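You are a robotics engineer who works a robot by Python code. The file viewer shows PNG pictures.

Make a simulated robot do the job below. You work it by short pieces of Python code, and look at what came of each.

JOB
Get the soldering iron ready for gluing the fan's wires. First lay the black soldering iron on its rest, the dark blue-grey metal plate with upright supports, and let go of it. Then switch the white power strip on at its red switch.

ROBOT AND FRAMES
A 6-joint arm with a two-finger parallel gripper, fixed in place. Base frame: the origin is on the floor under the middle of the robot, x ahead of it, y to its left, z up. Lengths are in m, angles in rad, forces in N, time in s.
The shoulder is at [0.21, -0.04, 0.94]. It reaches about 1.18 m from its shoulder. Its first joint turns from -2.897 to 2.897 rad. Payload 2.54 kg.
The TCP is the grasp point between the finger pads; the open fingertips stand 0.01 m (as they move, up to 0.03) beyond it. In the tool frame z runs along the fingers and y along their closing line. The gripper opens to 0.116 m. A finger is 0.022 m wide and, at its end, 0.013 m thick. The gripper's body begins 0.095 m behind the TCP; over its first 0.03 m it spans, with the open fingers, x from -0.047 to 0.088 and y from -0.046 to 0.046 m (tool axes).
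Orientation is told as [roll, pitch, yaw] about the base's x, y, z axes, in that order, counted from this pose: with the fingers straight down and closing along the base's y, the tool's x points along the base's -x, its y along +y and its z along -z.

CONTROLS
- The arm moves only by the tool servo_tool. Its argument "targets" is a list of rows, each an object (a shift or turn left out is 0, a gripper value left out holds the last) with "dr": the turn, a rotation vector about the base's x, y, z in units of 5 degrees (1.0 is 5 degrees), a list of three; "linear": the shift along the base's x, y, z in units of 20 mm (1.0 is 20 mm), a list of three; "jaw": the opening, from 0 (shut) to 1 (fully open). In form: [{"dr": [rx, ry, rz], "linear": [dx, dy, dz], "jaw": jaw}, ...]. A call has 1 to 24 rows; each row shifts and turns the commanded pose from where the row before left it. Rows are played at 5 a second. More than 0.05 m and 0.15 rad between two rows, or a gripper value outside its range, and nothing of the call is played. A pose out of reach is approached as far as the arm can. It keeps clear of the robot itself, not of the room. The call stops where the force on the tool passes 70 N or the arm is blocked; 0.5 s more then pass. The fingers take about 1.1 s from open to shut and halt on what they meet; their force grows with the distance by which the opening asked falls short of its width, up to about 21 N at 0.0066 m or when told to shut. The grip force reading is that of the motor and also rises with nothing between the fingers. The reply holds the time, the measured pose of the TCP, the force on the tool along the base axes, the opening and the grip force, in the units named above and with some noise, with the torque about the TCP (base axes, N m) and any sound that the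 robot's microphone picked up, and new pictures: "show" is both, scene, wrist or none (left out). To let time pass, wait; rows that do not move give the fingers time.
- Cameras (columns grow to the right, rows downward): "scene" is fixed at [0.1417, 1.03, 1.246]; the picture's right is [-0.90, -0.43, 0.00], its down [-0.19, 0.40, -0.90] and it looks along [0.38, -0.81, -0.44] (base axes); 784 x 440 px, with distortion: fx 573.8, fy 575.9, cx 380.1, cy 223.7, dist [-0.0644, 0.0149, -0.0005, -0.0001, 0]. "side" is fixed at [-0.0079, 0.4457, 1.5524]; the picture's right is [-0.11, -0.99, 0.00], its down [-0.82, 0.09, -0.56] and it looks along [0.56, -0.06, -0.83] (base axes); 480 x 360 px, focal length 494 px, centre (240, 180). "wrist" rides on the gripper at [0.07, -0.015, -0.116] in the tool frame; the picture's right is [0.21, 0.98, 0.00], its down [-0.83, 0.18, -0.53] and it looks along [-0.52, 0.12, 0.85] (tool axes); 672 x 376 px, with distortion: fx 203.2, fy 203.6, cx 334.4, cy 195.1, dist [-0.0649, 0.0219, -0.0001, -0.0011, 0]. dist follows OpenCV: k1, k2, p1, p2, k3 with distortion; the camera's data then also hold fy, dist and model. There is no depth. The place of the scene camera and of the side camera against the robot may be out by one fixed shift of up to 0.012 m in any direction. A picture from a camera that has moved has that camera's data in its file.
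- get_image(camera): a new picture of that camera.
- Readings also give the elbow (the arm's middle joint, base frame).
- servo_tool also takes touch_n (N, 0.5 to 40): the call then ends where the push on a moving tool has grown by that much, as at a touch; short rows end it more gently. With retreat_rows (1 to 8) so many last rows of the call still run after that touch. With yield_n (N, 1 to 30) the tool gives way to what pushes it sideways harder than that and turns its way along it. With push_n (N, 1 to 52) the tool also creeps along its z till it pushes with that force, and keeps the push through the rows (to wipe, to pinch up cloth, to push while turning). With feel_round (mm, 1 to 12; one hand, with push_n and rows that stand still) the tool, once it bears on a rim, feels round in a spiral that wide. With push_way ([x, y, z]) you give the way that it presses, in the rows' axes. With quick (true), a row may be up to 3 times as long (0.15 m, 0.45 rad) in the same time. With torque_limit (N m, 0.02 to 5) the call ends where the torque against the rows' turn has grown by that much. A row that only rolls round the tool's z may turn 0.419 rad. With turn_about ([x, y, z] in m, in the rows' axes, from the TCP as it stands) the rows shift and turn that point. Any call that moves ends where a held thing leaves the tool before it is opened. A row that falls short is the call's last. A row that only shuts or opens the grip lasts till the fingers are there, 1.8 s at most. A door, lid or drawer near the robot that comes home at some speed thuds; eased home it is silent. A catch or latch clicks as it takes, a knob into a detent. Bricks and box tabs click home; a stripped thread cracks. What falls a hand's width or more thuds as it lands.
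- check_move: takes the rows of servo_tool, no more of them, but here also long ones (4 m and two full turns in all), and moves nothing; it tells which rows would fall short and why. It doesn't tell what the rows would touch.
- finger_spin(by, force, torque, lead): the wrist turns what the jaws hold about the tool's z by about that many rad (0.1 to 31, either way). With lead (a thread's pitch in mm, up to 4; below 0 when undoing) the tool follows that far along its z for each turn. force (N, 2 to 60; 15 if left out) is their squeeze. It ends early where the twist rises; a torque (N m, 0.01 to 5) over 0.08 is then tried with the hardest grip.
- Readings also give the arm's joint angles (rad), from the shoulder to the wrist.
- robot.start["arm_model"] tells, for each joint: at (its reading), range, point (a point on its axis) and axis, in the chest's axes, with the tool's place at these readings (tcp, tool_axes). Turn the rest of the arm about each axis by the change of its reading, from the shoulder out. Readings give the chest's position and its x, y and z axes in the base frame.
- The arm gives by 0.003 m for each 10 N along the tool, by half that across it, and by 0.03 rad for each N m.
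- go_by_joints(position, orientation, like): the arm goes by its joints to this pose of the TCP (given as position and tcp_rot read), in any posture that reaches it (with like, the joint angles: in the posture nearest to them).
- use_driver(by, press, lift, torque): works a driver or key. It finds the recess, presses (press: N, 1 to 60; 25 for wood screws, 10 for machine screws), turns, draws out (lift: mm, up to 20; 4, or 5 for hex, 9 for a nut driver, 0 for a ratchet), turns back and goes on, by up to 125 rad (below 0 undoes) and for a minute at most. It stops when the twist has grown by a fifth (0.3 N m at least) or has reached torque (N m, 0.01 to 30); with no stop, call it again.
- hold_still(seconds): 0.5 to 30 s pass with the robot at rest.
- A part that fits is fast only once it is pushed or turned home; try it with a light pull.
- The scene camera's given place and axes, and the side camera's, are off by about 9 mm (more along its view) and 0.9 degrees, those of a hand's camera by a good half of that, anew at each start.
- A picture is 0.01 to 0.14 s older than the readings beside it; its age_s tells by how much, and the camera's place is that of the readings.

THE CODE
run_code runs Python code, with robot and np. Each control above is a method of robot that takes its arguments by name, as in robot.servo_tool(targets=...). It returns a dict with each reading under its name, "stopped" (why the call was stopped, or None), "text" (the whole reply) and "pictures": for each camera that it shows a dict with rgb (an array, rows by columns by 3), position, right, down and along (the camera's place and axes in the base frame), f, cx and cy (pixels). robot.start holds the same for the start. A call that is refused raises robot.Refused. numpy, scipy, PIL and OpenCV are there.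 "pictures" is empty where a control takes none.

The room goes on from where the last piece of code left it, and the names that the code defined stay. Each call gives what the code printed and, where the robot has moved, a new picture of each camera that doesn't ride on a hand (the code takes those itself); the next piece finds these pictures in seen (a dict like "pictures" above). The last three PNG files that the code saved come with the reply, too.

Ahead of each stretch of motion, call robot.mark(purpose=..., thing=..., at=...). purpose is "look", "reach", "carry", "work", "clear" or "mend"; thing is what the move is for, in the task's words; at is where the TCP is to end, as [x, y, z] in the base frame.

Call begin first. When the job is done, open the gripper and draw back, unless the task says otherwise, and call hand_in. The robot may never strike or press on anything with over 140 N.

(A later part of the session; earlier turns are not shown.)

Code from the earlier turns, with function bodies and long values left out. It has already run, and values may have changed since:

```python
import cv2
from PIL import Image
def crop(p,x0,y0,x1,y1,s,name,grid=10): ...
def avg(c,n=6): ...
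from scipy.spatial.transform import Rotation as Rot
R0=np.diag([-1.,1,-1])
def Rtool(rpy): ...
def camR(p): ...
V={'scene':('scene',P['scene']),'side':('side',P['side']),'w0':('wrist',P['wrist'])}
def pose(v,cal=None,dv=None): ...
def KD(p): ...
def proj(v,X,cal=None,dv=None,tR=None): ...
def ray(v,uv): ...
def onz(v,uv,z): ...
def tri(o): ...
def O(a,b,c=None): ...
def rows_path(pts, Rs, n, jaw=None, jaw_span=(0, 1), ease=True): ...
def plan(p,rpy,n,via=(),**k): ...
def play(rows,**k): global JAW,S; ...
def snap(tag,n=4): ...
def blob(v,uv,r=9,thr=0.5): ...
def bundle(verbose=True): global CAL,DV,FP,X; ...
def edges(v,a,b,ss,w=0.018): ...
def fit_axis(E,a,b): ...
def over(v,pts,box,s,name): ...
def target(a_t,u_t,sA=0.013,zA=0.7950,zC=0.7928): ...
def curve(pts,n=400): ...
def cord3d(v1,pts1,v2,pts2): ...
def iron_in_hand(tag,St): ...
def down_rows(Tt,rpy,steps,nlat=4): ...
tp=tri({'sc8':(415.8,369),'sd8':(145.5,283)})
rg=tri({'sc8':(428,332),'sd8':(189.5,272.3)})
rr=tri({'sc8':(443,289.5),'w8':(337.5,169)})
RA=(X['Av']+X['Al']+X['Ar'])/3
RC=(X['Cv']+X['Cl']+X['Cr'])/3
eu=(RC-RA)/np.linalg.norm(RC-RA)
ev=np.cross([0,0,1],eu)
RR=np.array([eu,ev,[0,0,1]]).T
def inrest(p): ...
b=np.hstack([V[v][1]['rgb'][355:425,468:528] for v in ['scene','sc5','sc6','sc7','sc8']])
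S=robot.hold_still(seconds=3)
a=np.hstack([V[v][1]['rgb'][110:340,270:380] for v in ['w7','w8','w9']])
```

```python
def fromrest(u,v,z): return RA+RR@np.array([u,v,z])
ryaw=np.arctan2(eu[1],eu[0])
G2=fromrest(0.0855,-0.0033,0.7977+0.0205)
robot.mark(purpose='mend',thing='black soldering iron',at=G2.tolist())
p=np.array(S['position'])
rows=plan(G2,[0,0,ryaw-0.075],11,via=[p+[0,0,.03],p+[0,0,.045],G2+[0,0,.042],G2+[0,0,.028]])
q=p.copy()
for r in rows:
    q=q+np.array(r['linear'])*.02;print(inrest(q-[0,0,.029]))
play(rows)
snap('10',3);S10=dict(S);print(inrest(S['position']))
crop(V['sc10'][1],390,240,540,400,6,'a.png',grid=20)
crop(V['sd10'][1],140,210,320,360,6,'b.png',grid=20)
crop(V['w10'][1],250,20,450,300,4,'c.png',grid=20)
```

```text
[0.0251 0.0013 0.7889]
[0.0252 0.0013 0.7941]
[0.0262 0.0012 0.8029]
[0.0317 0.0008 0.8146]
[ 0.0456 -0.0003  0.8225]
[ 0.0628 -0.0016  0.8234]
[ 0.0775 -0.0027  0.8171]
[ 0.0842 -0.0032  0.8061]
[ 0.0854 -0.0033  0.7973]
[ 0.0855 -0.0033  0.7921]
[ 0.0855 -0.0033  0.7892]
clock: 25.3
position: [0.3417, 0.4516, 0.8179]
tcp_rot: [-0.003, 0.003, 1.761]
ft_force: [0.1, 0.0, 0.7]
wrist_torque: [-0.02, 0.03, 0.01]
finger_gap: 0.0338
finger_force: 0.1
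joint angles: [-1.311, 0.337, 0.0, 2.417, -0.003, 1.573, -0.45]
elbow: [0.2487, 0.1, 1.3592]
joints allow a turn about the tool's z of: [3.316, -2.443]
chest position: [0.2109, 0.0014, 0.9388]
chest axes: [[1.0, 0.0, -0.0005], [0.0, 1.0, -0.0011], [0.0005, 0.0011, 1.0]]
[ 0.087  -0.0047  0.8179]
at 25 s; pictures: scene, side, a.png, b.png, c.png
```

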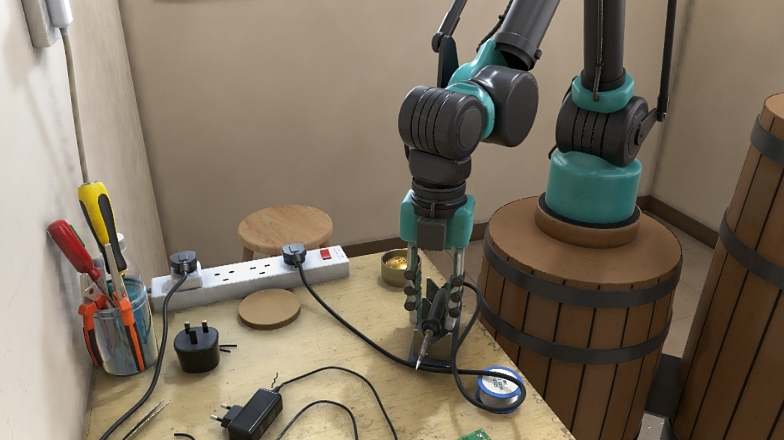

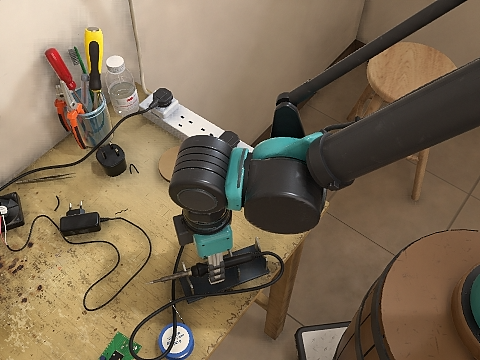

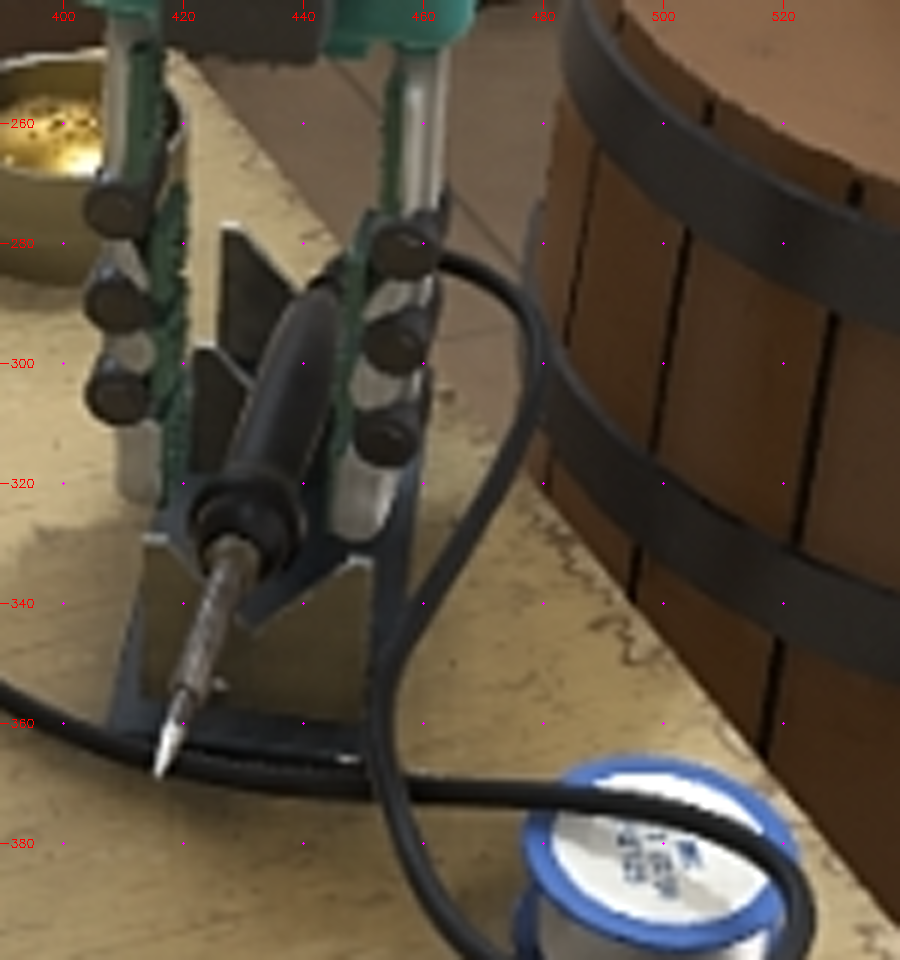

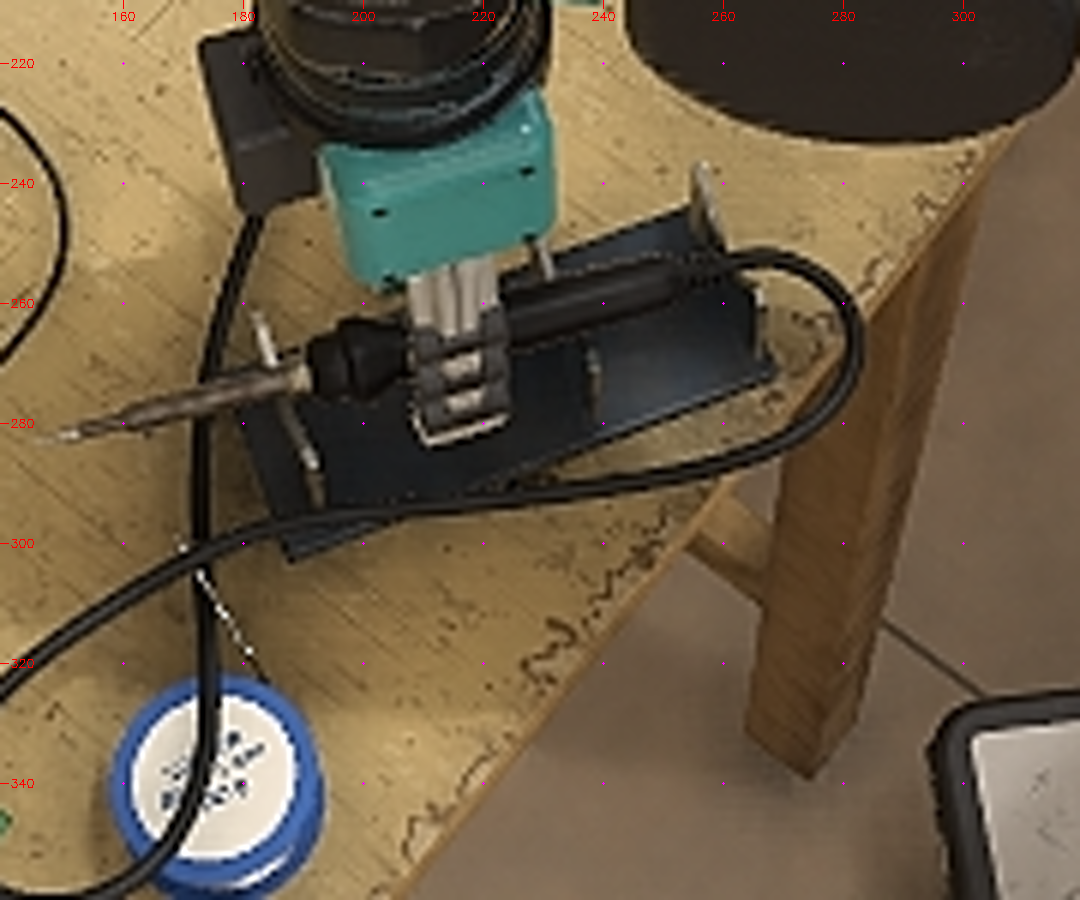

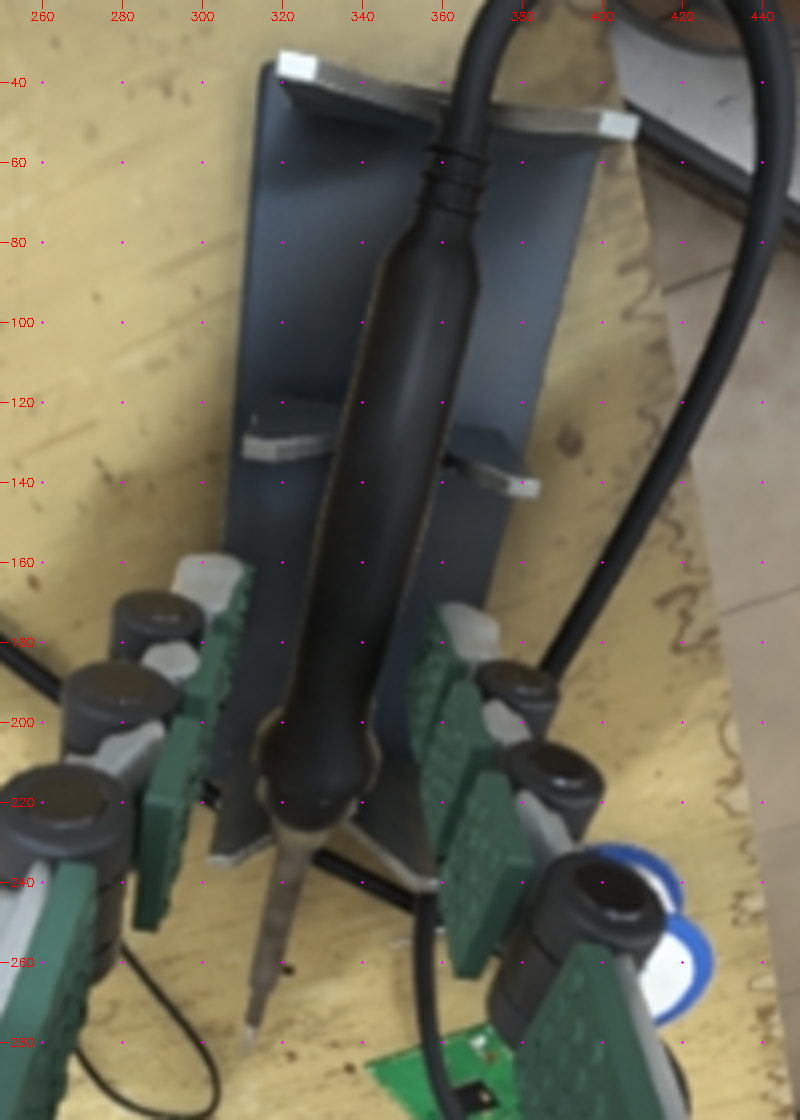

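```python
new={n:onz('w10',uv,X[n][2]) for n,uv in dict(Al=(324,36),Ar=(404,50.7),Bl=(314.5,131),Br=(380.3,141.3),Cl=(304.5,234.8),Cr=(356.5,241)).items()}
for n in new: print(n,inrest(X[n]),inrest(new[n]))
tp=tri({'sc10':(415.8,369),'sd10':(145.5,283),'w10':(311.3,282)});rr=tri({'sc10':(443,289.5),'sd10':(249,256),'w10':(360.5,76)})
print(inrest(tp),inrest(rr))
S=robot.hold_still(seconds=1.5);Fb=np.array(S['mean force']);print(Fb)
d=G2-S['position']
play([{'linear':(d/.02).tolist(),'jaw':0.22},{'jaw':0.0},{}])
print(inrest(S['position']))
Rg=Rtool(S['tcp_rot']);pg=np.array(S['position'])
a_t=Rg.T@(rr-pg);u_t=Rg.T@((tp-rr)/np.linalg.norm(tp-rr));print(a_t,u_t)
snap('11',3);S11=dict(S)
crop(V['w11'][1],250,20,450,300,4,'c.png',grid=20)
```

```text
Al [-0.0003 -0.0214  0.8032] [ 0.0014 -0.0191  0.8032]
Ar [-0.0001  0.0217  0.803 ] [0.0015 0.0231 0.803 ]
Bl [ 0.0497 -0.0217  0.8023] [ 0.0502 -0.0195  0.8023]
Br [0.0497 0.0216 0.8022] [0.0508 0.0227 0.8022]
Cl [ 0.1317 -0.0212  0.8086] [ 0.1311 -0.0199  0.8086]
Cr [0.1314 0.0214 0.8084] [0.1321 0.0227 0.8084]
[ 0.1988 -0.0115  0.8034] [0.0197 0.0028 0.7968]
[-0.18  0.05  0.1 ]
clock: 27.9
position: [0.3414, 0.4496, 0.8166]
tcp_rot: [-0.003, 0.005, 1.761]
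ft_force: [0.0, 1.1, 0.1]
mean force: [-0.05, -0.09, -0.48]
wrist_torque: [0.0, -0.02, -0.06]
finger_gap: 0.0167
finger_force: 21.1
joint angles: [-1.311, 0.335, 0.0, 2.421, -0.003, 1.574, -0.45]
elbow: [0.2495, 0.102, 1.3615]
joints allow a turn about the tool's z of: [3.316, -2.443]
chest position: [0.2109, 0.0013, 0.9388]
chest axes: [[1.0, 0.0, -0.0005], [0.0, 1.0, -0.0011], [0.0005, 0.0011, 1.0]]
[ 0.0852 -0.0039  0.8166]
[0.06571526 0.00175041 0.02008486] [-0.99912169 -0.00365413 -0.04174321]
at 28 s; pictures: scene, side, c.png
```

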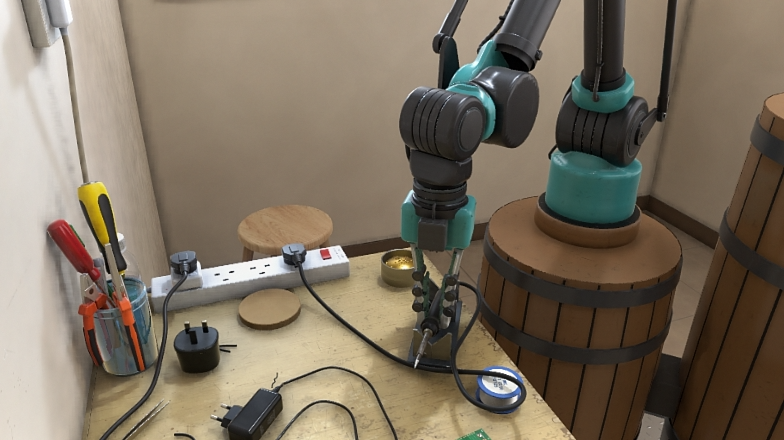

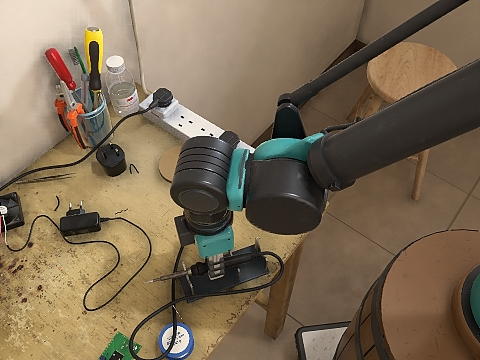

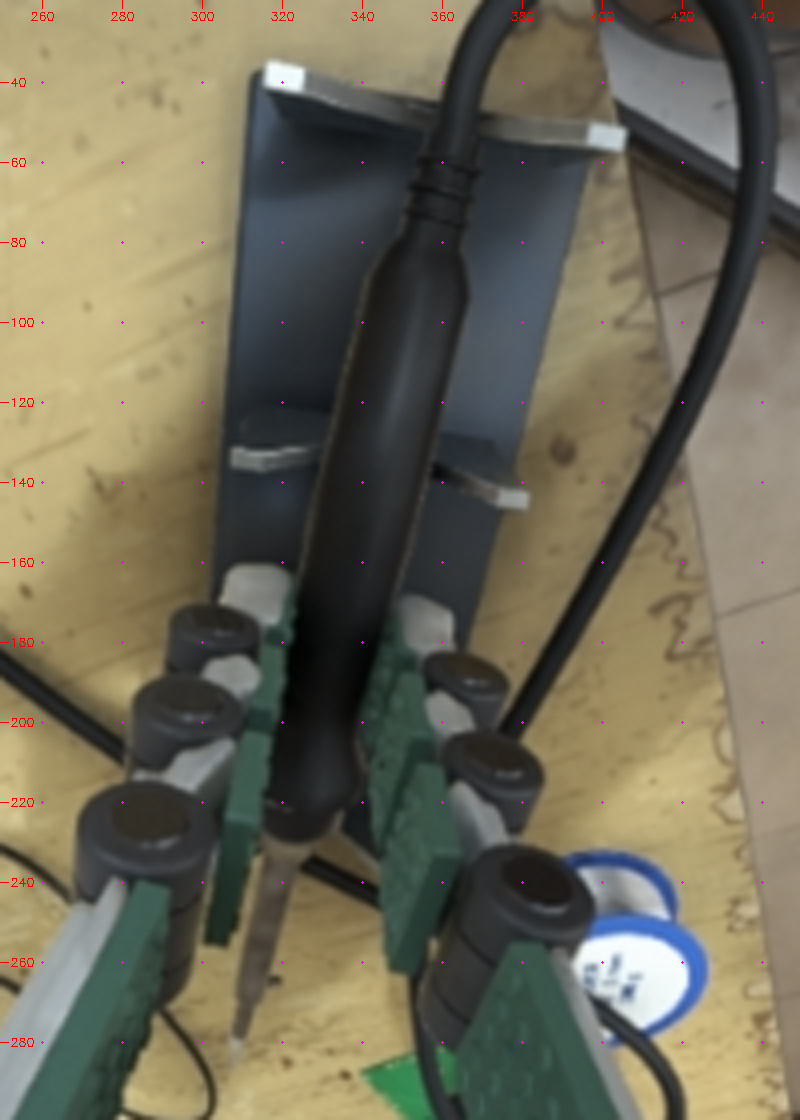

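```python
a_t=np.array([0.067,0,0.0201]);u_t=np.array([-1,0,-0.042]);u_t/=np.linalg.norm(u_t)
def seat(urear,dz=0,v=0.001,slope=-0.010):
    U=RR@np.array([1,0,slope]);U/=np.linalg.norm(U)
    Rn=Rtool([0,0,ryaw]);w=Rn@u_t;ax=np.cross(w,U)
    Rn=Rot.from_rotvec(ax/np.linalg.norm(ax)*np.arcsin(np.linalg.norm(ax))).as_matrix()@Rn
    A=fromrest(urear,v,0.7935+slope*(urear-0.05)+dz)
    return A-Rn@a_t,Rot.from_matrix(Rn@R0.T).as_euler('xyz')
H,Hr=seat(-0.001,0.007);print(inrest(H),Hr)
robot.mark(purpose='mend',thing='black soldering iron',at=seat(-0.001)[0].tolist())
p=np.array(S['position'])
play(plan(H,Hr,7,via=[p+[0,0,.005]-eu*.003]),touch_n=6)
print(inrest(S['position']))
S=robot.hold_still(seconds=1.5);print(S['text']);print('F rest',(np.array(S['mean force'])-Fb)@RR)
snap('12',3);S12=dict(S)
crop(V['sc12'][1],390,240,540,430,5,'a.png',grid=20)
crop(V['sd12'][1],120,210,320,360,6,'b.png',grid=20)
crop(V['w12'][1],250,20,450,300,4,'c.png',grid=20)
```

```text
[0.067  0.001  0.8176] [0.         0.051975   1.83693807]
clock: 29.7
position: [0.3415, 0.4303, 0.8193]
tcp_rot: [0.002, 0.048, 1.836]
ft_force: [-0.2, 1.5, -1.0]
wrist_torque: [0.04, 0.03, -0.01]
finger_gap: 0.0167
finger_force: 21.0
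joint angles: [-1.311, 0.318, 0.0, 2.426, -0.021, 1.611, -0.527]
elbow: [0.2461, 0.0926, 1.3638]
joints allow a turn about the tool's z of: [3.491, -2.443]
chest position: [0.2109, 0.0013, 0.9388]
chest axes: [[1.0, 0.0, -0.0006], [0.0, 1.0, -0.0011], [0.0006, 0.0011, 1.0]]
[0.0665 0.0011 0.8193]
clock: 31.2
position: [0.3414, 0.4299, 0.8198]
tcp_rot: [0.004, 0.046, 1.837]
ft_force: [-0.2, 0.8, -0.7]
mean force: [0.12, 0.42, -0.8]
wrist_torque: [0.01, -0.04, -0.03]
finger_gap: 0.0167
finger_force: 21.2
joint angles: [-1.311, 0.316, 0.0, 2.426, -0.021, 1.611, -0.527]
elbow: [0.2455, 0.0935, 1.3631]
chest position: [0.2109, 0.0013, 0.9388]
chest axes: [[1.0, 0.0, -0.0005], [0.0, 1.0, -0.0011], [0.0005, 0.0011, 1.0]]
F rest [ 0.27807005 -0.38675192 -0.9       ]
at 31 s; pictures: scene, side, a.png, b.png, c.png
```

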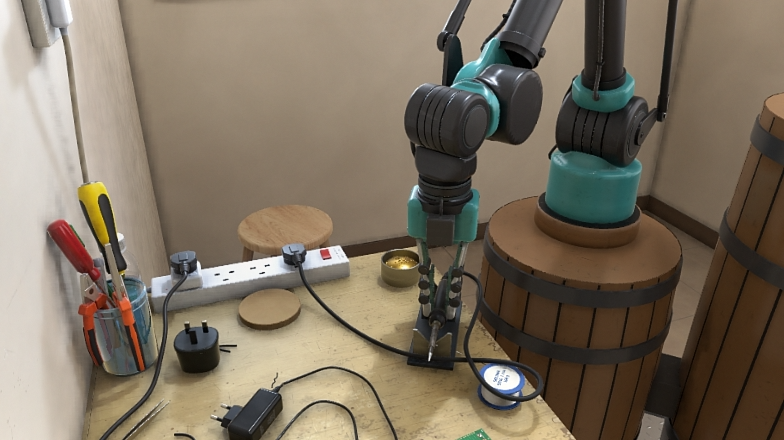

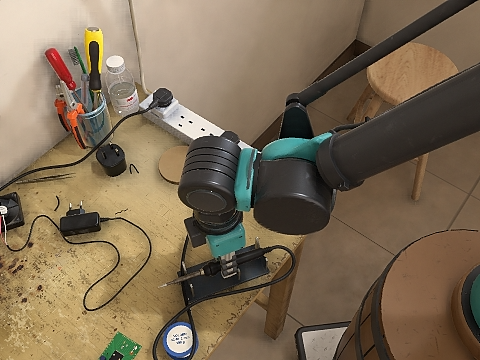

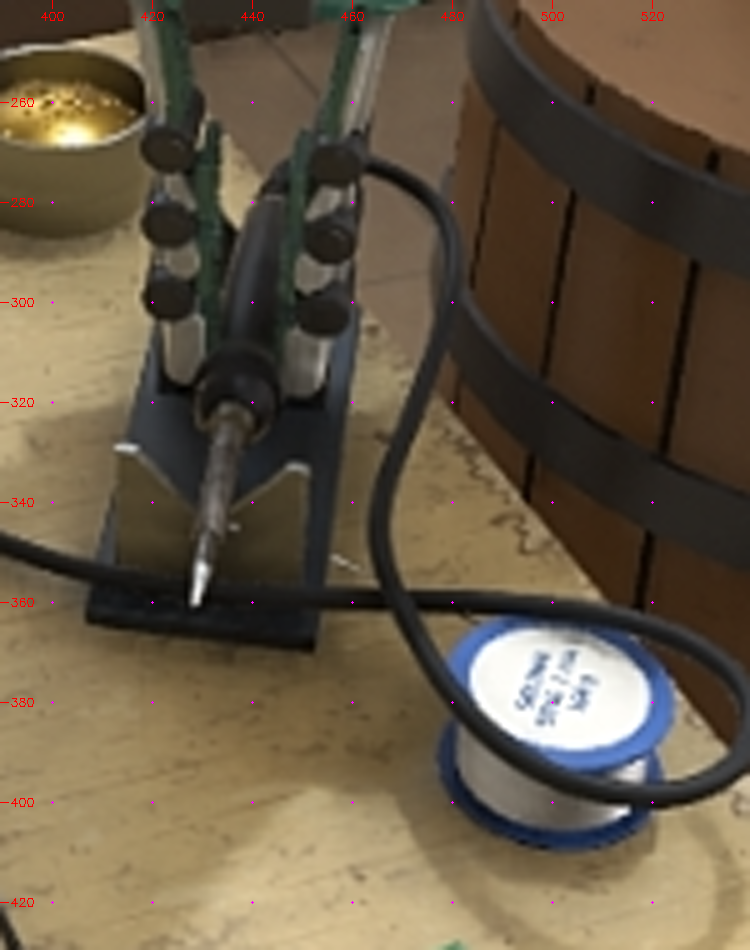

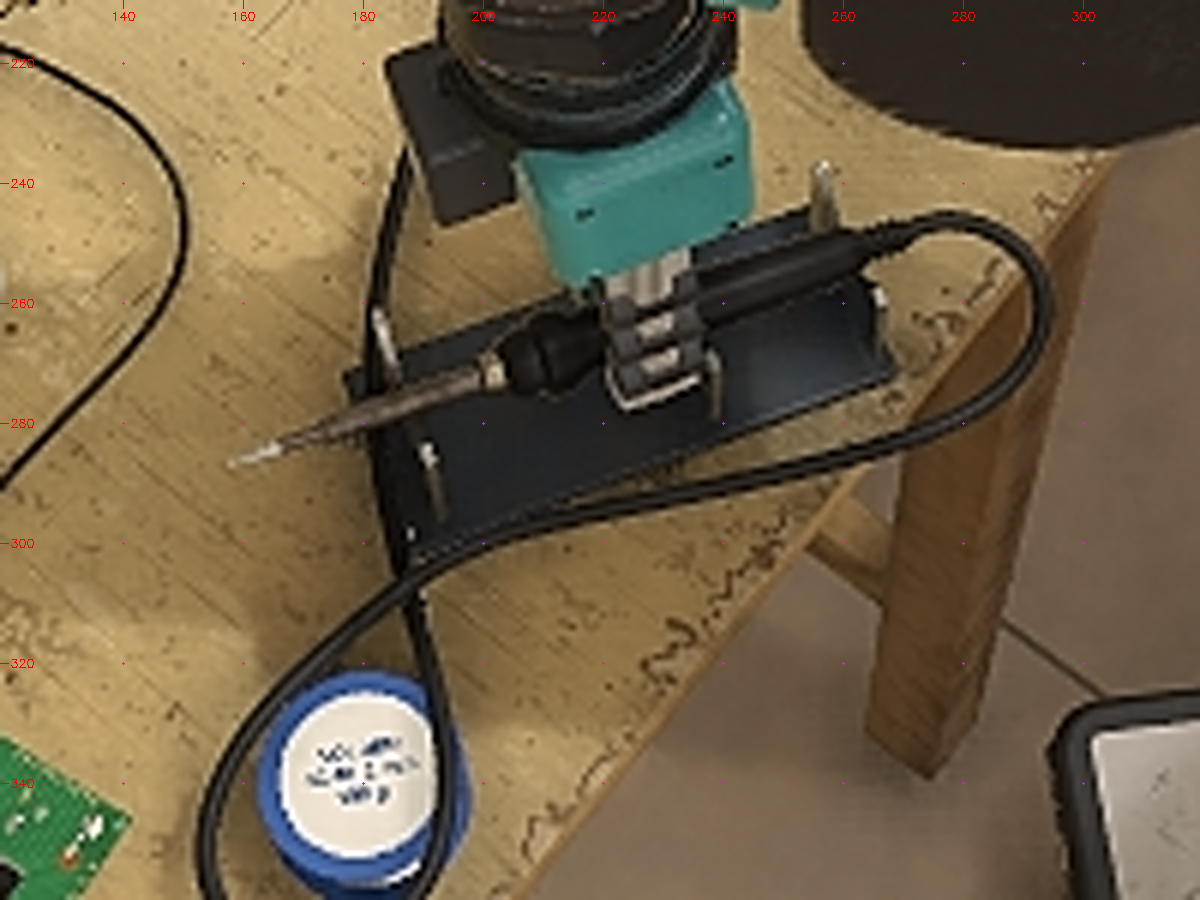

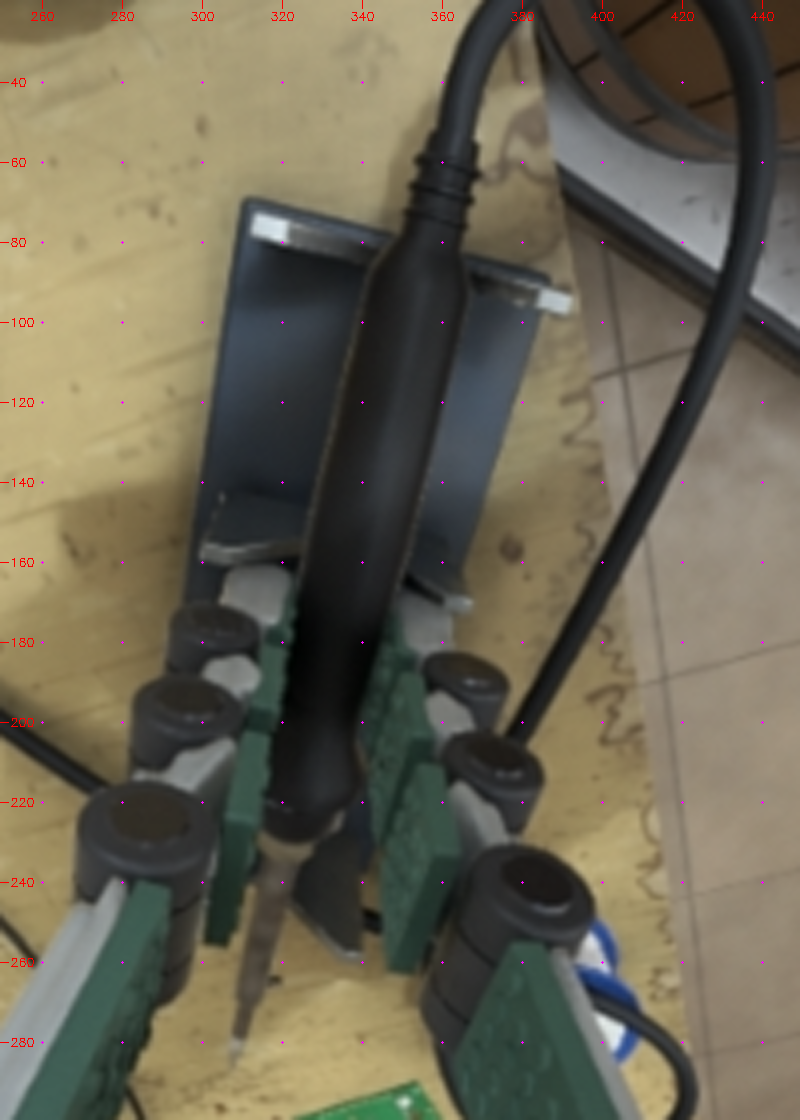

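```python
spc=tri({'scene':(499.5,381.3),'side':(175,339.2)});print(spc)
def rect(v,c,z,half=0.035,n=420):
    g=np.linspace(-half,half,n);xx,yy=np.meshgrid(g,g)
    pts=np.c_[c[0]-yy.ravel(),c[1]-xx.ravel(),np.full(n*n,z)]
    t,R=pose(v);K,D=KD(V[v][1]);Y=(pts-t)@R;x=Y[:,0]/Y[:,2];y=Y[:,1]/Y[:,2];r2=x*x+y*y;k=1+D[0]*r2+D[1]*r2*r2
    u=K[0,0]*(x*k+2*D[2]*x*y+D[3]*(r2+2*x*x))+K[0,2];w=K[1,1]*(y*k+D[2]*(r2+2*y*y)+2*D[3]*x*y)+K[1,2]
    return cv2.remap(V[v][1]['rgb'],u.reshape(n,n).astype(np.float32),w.reshape(n,n).astype(np.float32),cv2.INTER_CUBIC)
def spool(tag):
    ims=[]
    for v0,v1 in (('scene','sc'+tag),('side','sd'+tag)):
        a=rect(v0,spc,spc[2]);b=rect(v1,spc,spc[2]);ims.append(np.hstack([a,b]));best=(-1,)
        for ang in np.arange(-50,50.1,1):
            M=cv2.getRotationMatrix2D((209.5,209.5),ang,1);t=cv2.warpAffine(a[...,0],M,(420,420))[135:285,135:285]
            m=cv2.matchTemplate(np.ascontiguousarray(b[...,0]),t,cv2.TM_CCOEFF_NORMED);_,mx,_,loc=cv2.minMaxLoc(m)
            if mx>best[0]: best=(mx,ang,(np.array(loc)-135)/6)
        print(v1,'score, turn deg, shift mm',best)
    Image.fromarray(np.vstack(ims)).save('spool.png')
spool('12')
cord3d('sd12',[(290,250),(293,265),(280,280),(240,291),(205,299),(187,306),(170,322),(156,340),(154,355),(191,358),(193.5,340),(189,315),(183,290),(181,270),(186,240)],'sc12',[(446,276),(452,272),(465,272),(477,280),(480,293),(476,312),(468,332),(465,348),(470,363),(480,379),(497,393),(520,398),(536,393),(541,383),(530,370),(505,362),(475,360),(440,358),(410,354.5),(385,347),(350,325)])
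```

```text
[0.23026244 0.51939105 0.78423586]
sc12 score, turn deg, shift mm (0.8351414203643799, np.float64(-23.0), array([ 7.33333333, -0.16666667]))
sd12 score, turn deg, shift mm (0.7002564072608948, np.float64(-21.0), array([7.33333333, 0.33333333]))
(290, 250) [array([0.359, 0.316, 0.787]), array([0.463, 0.278, 0.565])]
(293, 265) [array([0.331, 0.316, 0.788]), array([0.425, 0.278, 0.57 ])]
(280, 280) [array([0.31 , 0.341, 0.78 ]), array([0.376, 0.318, 0.615])]
(240, 291) [array([0.297, 0.41 , 0.782]), array([0.331, 0.406, 0.695])]
(205, 299) [array([0.29 , 0.468, 0.784]), array([0.301, 0.469, 0.754])]
(187, 306) [array([0.279, 0.497, 0.791]), array([0.281, 0.498, 0.782])]
(170, 322) [array([0.256, 0.526, 0.789]), array([0.248, 0.523, 0.812])]
(156, 340) [array([0.23 , 0.548, 0.793]), array([0.217, 0.542, 0.835])]
(154, 355) [array([0.207, 0.551, 0.795]), array([0.195, 0.545, 0.836])]
(191, 358) [array([0.209, 0.499, 0.749]), array([0.196, 0.496, 0.792])]
(193.5, 340) [array([0.239, 0.493, 0.742]), array([0.223, 0.491, 0.792])]
(189, 315) [array([0.27 , 0.496, 0.772]), array([0.265, 0.495, 0.786])]
(183, 290) [array([0.269, 0.496, 0.882]), array([0.311, 0.503, 0.778])]
(181, 270) [array([0.29 , 0.496, 0.905]), array([0.351, 0.505, 0.771])]
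(186, 240) [array([0.411, 0.494, 0.764])]
at 31 s; pictures: spool.png
```

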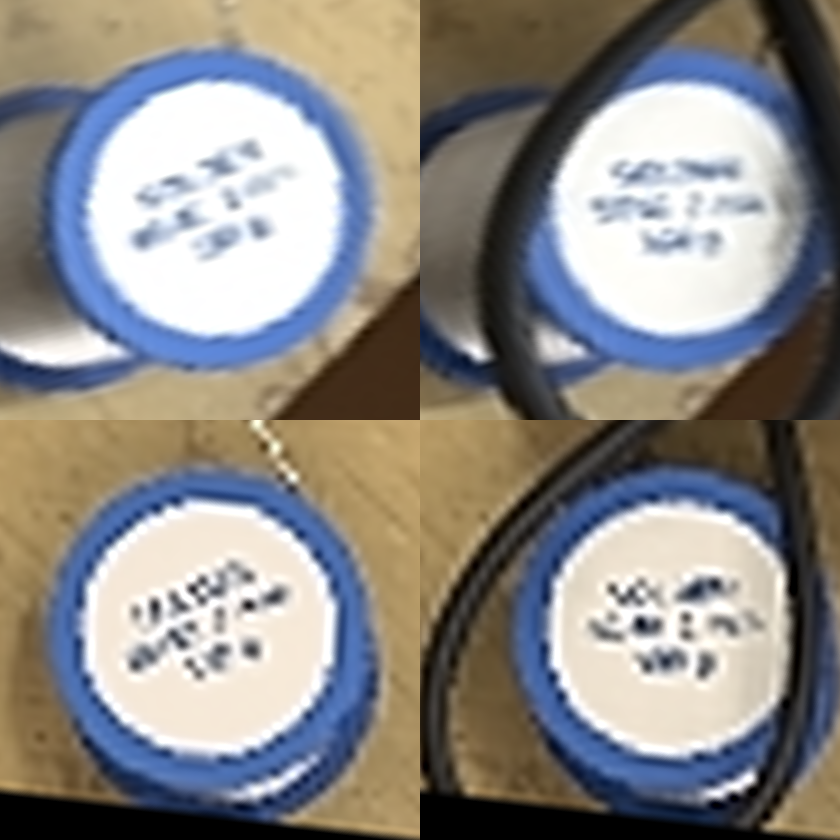

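```python
new={n:onz('w12',uv,X[n][2]) for n,uv in dict(Al=(317,76.3),Ar=(388,94.3),Br=(364,170.3),Cr=(337,258)).items()}
for n in new: print(n,inrest(X[n]),inrest(new[n]))
T2,T2r=seat(-0.001,0,v=0.0005);print(inrest(T2))
steps=[1.5,2,1.5,1.2,1,1,0.8,0.8,0.8,0.8,0.8]
play(down_rows(T2,T2r,steps),touch_n=2.5)
print(inrest(S['position']))
snap('13',3);S13=dict(S)
crop(V['sc13'][1],390,240,560,430,5,'a.png',grid=20)
crop(V['w13'][1],250,20,450,300,4,'c.png',grid=20)
spool('13')
```

```text
Al [-0.0003 -0.0214  0.8032] [-0.0001 -0.0213  0.8032]
Ar [-0.0001  0.0217  0.803 ] [0.     0.0213 0.803 ]
Br [0.0497 0.0216 0.8022] [0.0499 0.0209 0.8022]
Cr [0.1314 0.0214 0.8084] [0.1306 0.0195 0.8084]
[0.067  0.0005 0.8106]
clock: 32.4
position: [0.3408, 0.4306, 0.8169]
tcp_rot: [0.004, 0.046, 1.837]
ft_force: [0.4, -0.1, -0.4]
wrist_torque: [0.05, 0.01, -0.02]
finger_gap: 0.0167
finger_force: 20.9
joint angles: [-1.309, 0.321, 0.0, 2.433, -0.019, 1.611, -0.527]
elbow: [0.2434, 0.0936, 1.3606]
joints allow a turn about the tool's z of: [3.491, -2.443]
chest position: [0.2109, 0.0013, 0.9388]
chest axes: [[1.0, 0.0, -0.0005], [0.0, 1.0, -0.0011], [0.0005, 0.0011, 1.0]]
stopped in row 4: the force on the tool changed by as much as was asked; the commanded pose now lies on the row's line, as far along as the tool got
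[0.067  0.0017 0.8169]
sc13 score, turn deg, shift mm (0.8129176497459412, np.float64(-23.0), array([ 7.66666667, -0.5       ]))
sd13 score, turn deg, shift mm (0.706439197063446, np.float64(-23.0), array([7.66666667, 0.16666667]))
at 32 s; pictures: scene, side, a.png, c.png, spool.png
```

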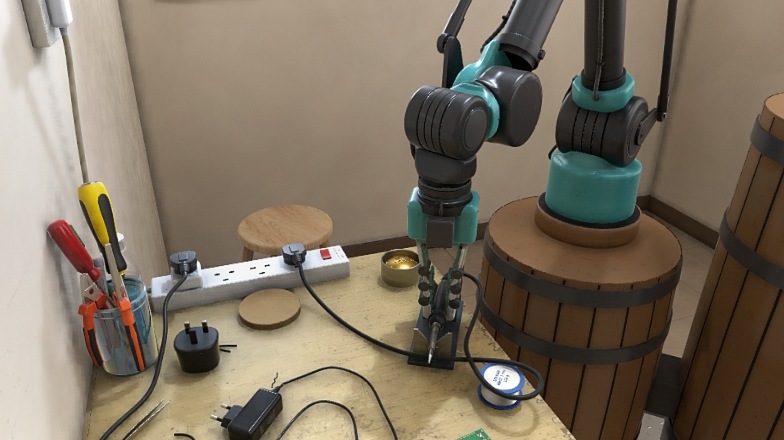

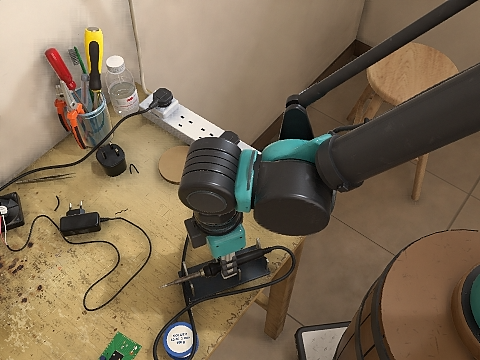

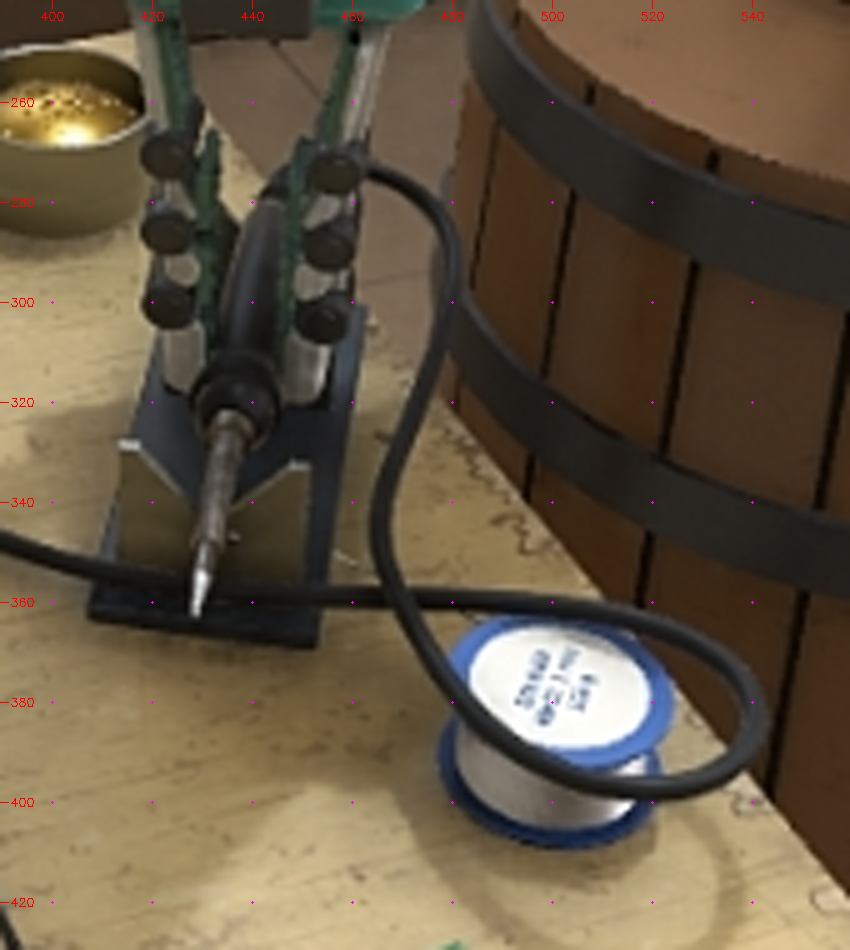

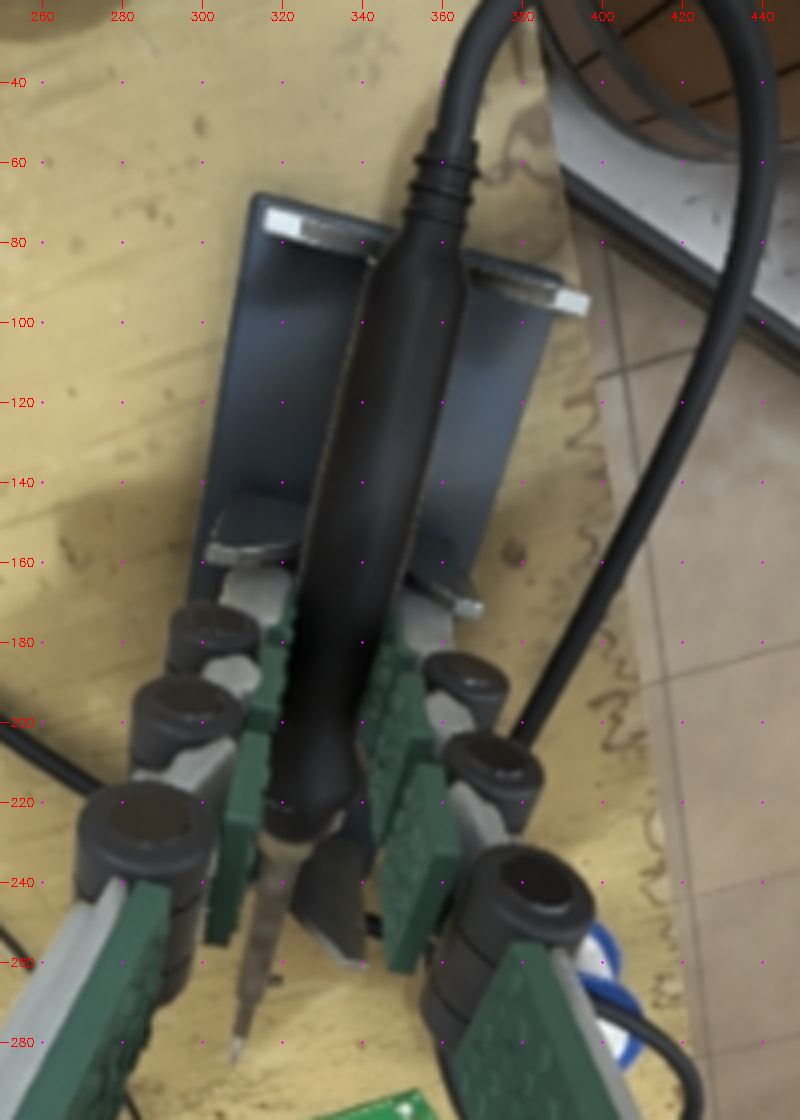

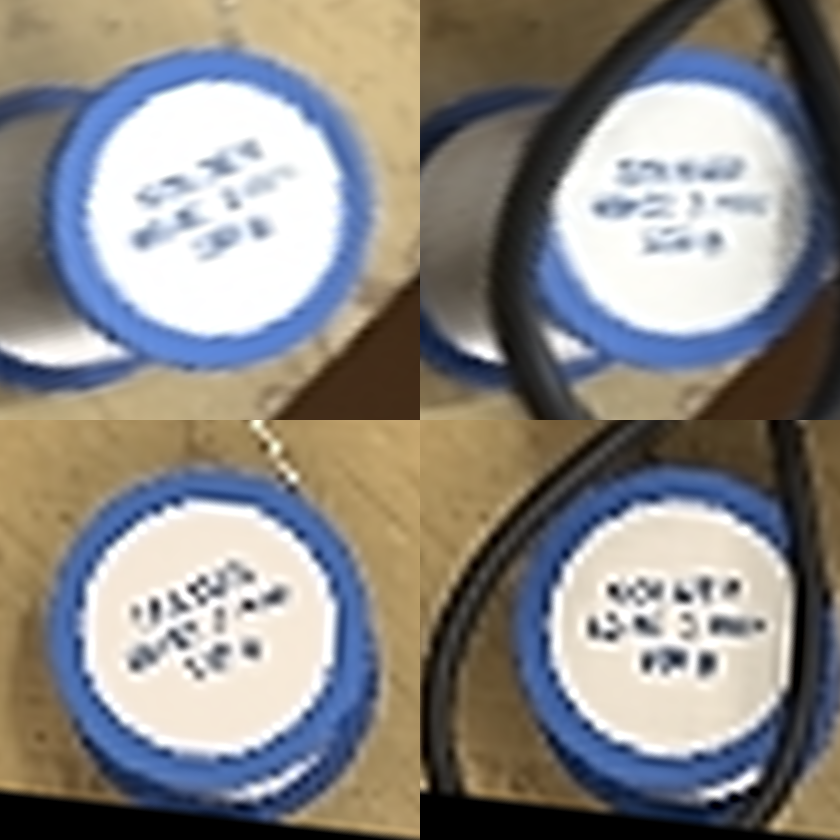

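```python
new={n:onz('w13',uv,X[n][2]) for n,uv in dict(Al=(320.3,74.8),Ar=(392.7,94.8),Bl=(304.5,157.5),Br=(366.7,171.3),Cr=(338.5,260.5)).items()}
for n in new: print(n,inrest(X[n]),inrest(new[n]))
snap('13',8)
crop(V['sc13'][1],405,290,470,375,12,'a.png',grid=5)
crop(V['sd13'][1],150,230,285,305,10,'b.png',grid=10)
crop(V['w13'][1],285,130,385,200,12,'c.png',grid=10)
Rg=Rtool(S['tcp_rot']);pg=np.array(S['position'])
for s in [0,0.05,0.11,0.131,0.18]: q=pg+Rg@(a_t+u_t*s);print(s,inrest(q),[proj(v+'13',q)[0].round(1) for v in ('sc','sd','w')])
for sy in (1,-1):
  for y in (0.0083,0.0213): print(inrest(pg+Rg@[0.011,sy*y,0.029]))
```

```text
Al [-0.0003 -0.0214  0.8032] [ 0.0007 -0.0199  0.8032]
Ar [-0.0001  0.0217  0.803 ] [0.0017 0.0228 0.803 ]
Bl [ 0.0497 -0.0217  0.8023] [ 0.0501 -0.0215  0.8023]
Br [0.0497 0.0216 0.8022] [0.0511 0.0217 0.8022]
Cr [0.1314 0.0214 0.8084] [0.1321 0.02   0.8084]
0 [-0.0009  0.0018  0.7999] [array([444. , 280.4]), array([262. , 249.9]), array([358.2,  81.1])]
0.05 [0.0491 0.0018 0.7997] [array([440.6, 299.8]), array([234.5, 260. ]), array([339. , 161.7])]
0.11 [0.1091 0.0018 0.7995] [array([436., 326.]), array([200.7, 272.5]), array([322.8, 229.7])]
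0.131 [0.1301 0.0018 0.7994] [array([434.2, 336.1]), array([188.6, 277. ]), array([318.4, 248.2])]
0.18 [0.1791 0.0017 0.7992] [array([429.7, 361.6]), array([159.8, 287.7]), array([309.9, 283.5])]
[0.0547 0.0101 0.7885]
[0.0547 0.0231 0.7885]
[ 0.0547 -0.0065  0.7884]
[ 0.0547 -0.0195  0.7884]
at 32 s; pictures: a.png, b.png, c.png
```

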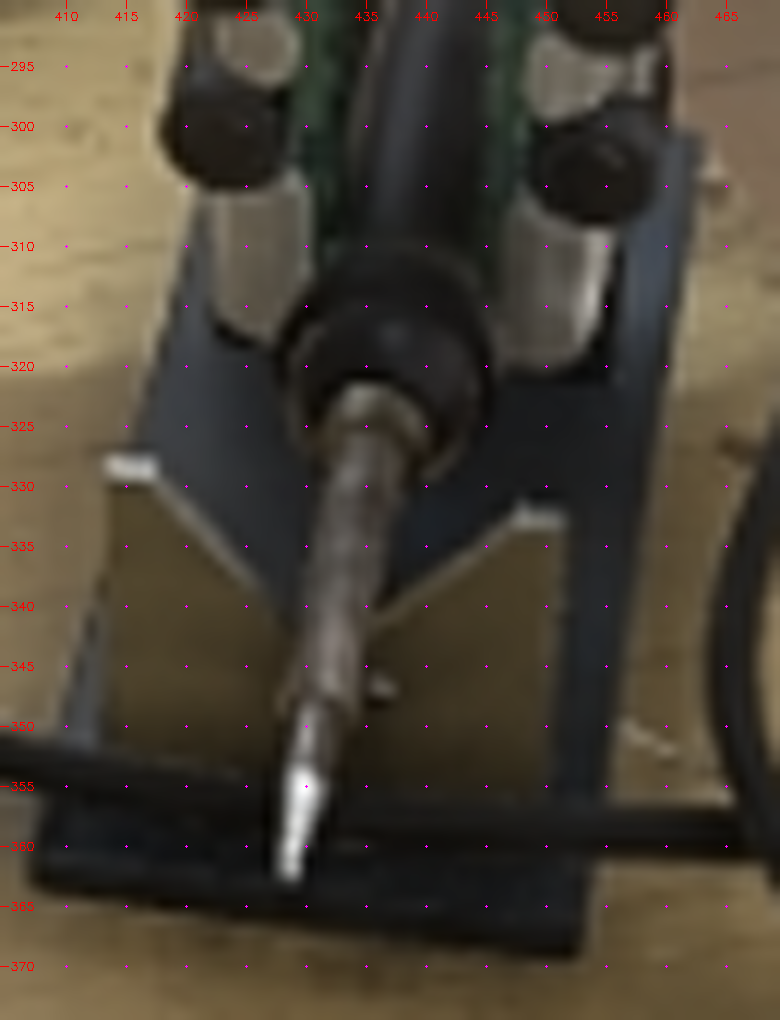

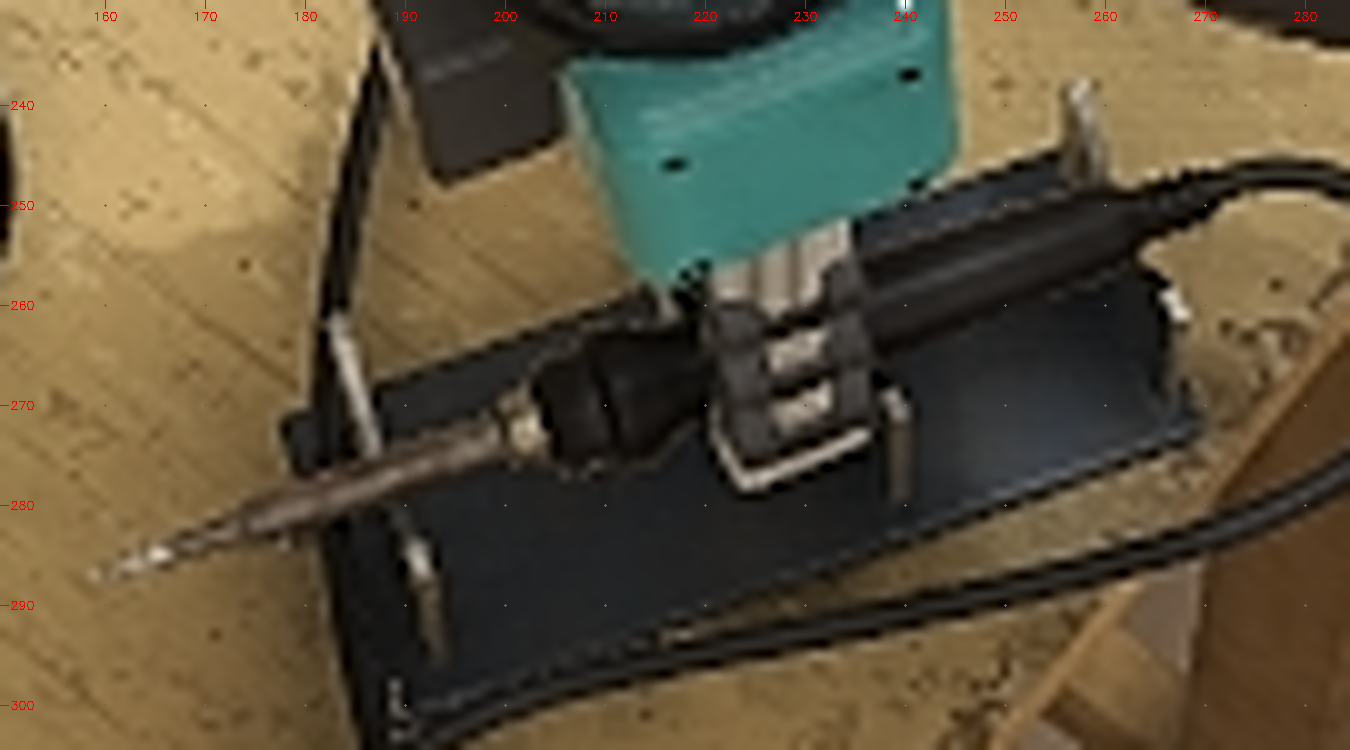

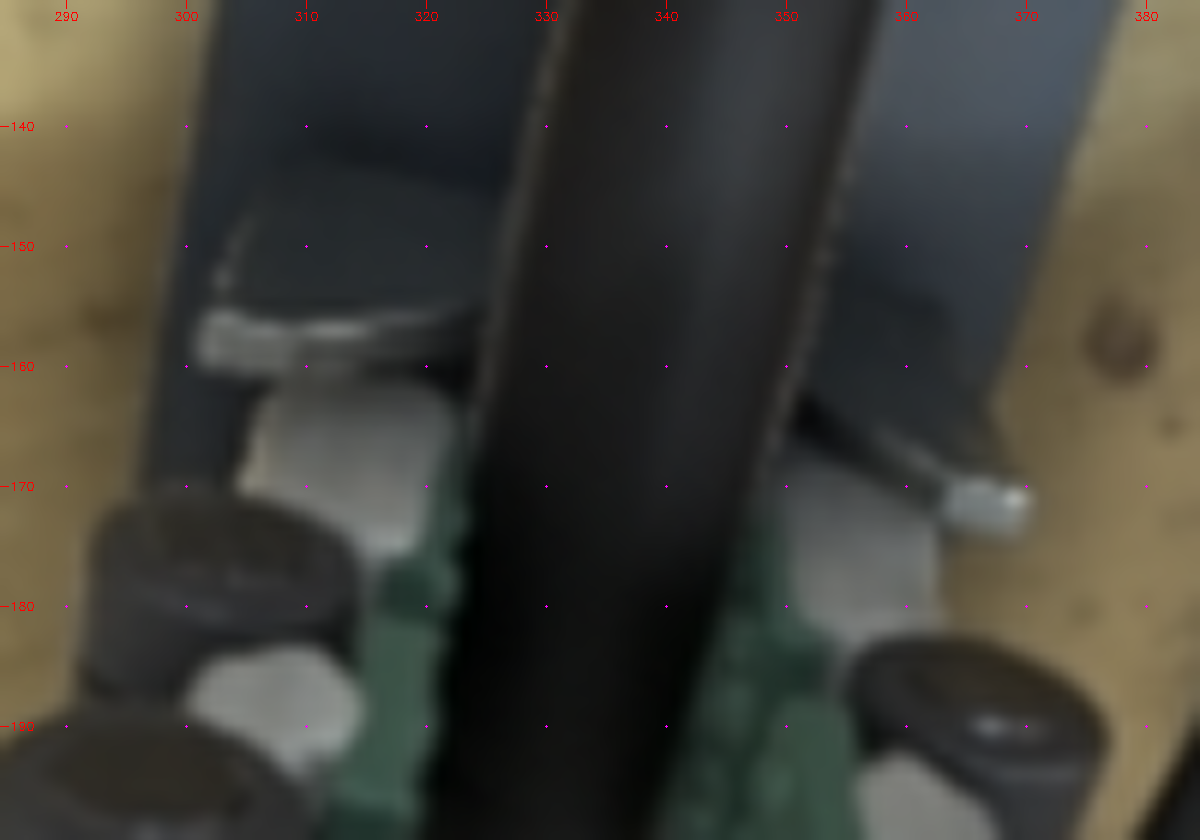

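```python
def seat2(A,C):
    A=fromrest(*A);C=fromrest(*C);U=(C-A)/np.linalg.norm(C-A)
    Rn=Rtool([0,0,np.arctan2(U[1],U[0])]);w=Rn@u_t;ax=np.cross(w,U)
    Rn=Rot.from_rotvec(ax/np.linalg.norm(ax)*np.arcsin(np.linalg.norm(ax))).as_matrix()@Rn
    return A-Rn@a_t,Rot.from_matrix(Rn@R0.T).as_euler('xyz')
T3,T3r=seat2((-0.001,0.001,0.7962),(0.131,-0.0006,0.7925));print(inrest(T3),T3r)
play(down_rows(T3,T3r,[1,1.3,1.2,0.9,0.7,0.6,0.5],nlat=3)+[{},{},{}],touch_n=4)
print(inrest(S['position']))
snap('14',3);S14=dict(S)
crop(V['sc14'][1],405,290,470,375,10,'a.png',grid=5)
crop(V['w14'][1],250,20,450,300,4,'c.png',grid=20)
spool('14')
Rg=Rtool(S['tcp_rot']);pg=np.array(S['position'])
for s in [0,0.05,0.131]: q=pg+Rg@(a_t+u_t*s);print(s,inrest(q))
```

```text
[0.0672 0.0002 0.8116] [-0.          0.06999624  1.82481745]
clock: 33.8
position: [0.3424, 0.4316, 0.8147]
tcp_rot: [0.0, 0.078, 1.825]
ft_force: [-1.0, -0.1, -0.4]
wrist_torque: [0.0, 0.04, -0.07]
finger_gap: 0.0167
finger_force: 20.9
joint angles: [-1.316, 0.339, 0.0, 2.433, -0.037, 1.637, -0.51]
elbow: [0.2504, 0.1015, 1.3588]
joints allow a turn about the tool's z of: [3.491, -2.443]
chest position: [0.2109, 0.0013, 0.9388]
chest axes: [[1.0, 0.0, -0.0005], [0.0, 1.0, -0.0011], [0.0005, 0.0011, 1.0]]
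stopped in row 4: the force on the tool changed by as much as was asked; the commanded pose now lies on the row's line, as far along as the tool got
[ 0.0675 -0.0001  0.8147]
sc14 score, turn deg, shift mm (0.8267979025840759, np.float64(-24.0), array([ 7.83333333, -0.5       ]))
sd14 score, turn deg, shift mm (0.7027643918991089, np.float64(-23.0), array([7.66666667, 0.16666667]))
0 [-0.0008  0.0007  0.7999]
0.05 [0.0492 0.0001 0.7981]
0.131 [ 0.1301 -0.0009  0.7952]
at 34 s; pictures: scene, side, a.png, c.png, spool.png
```

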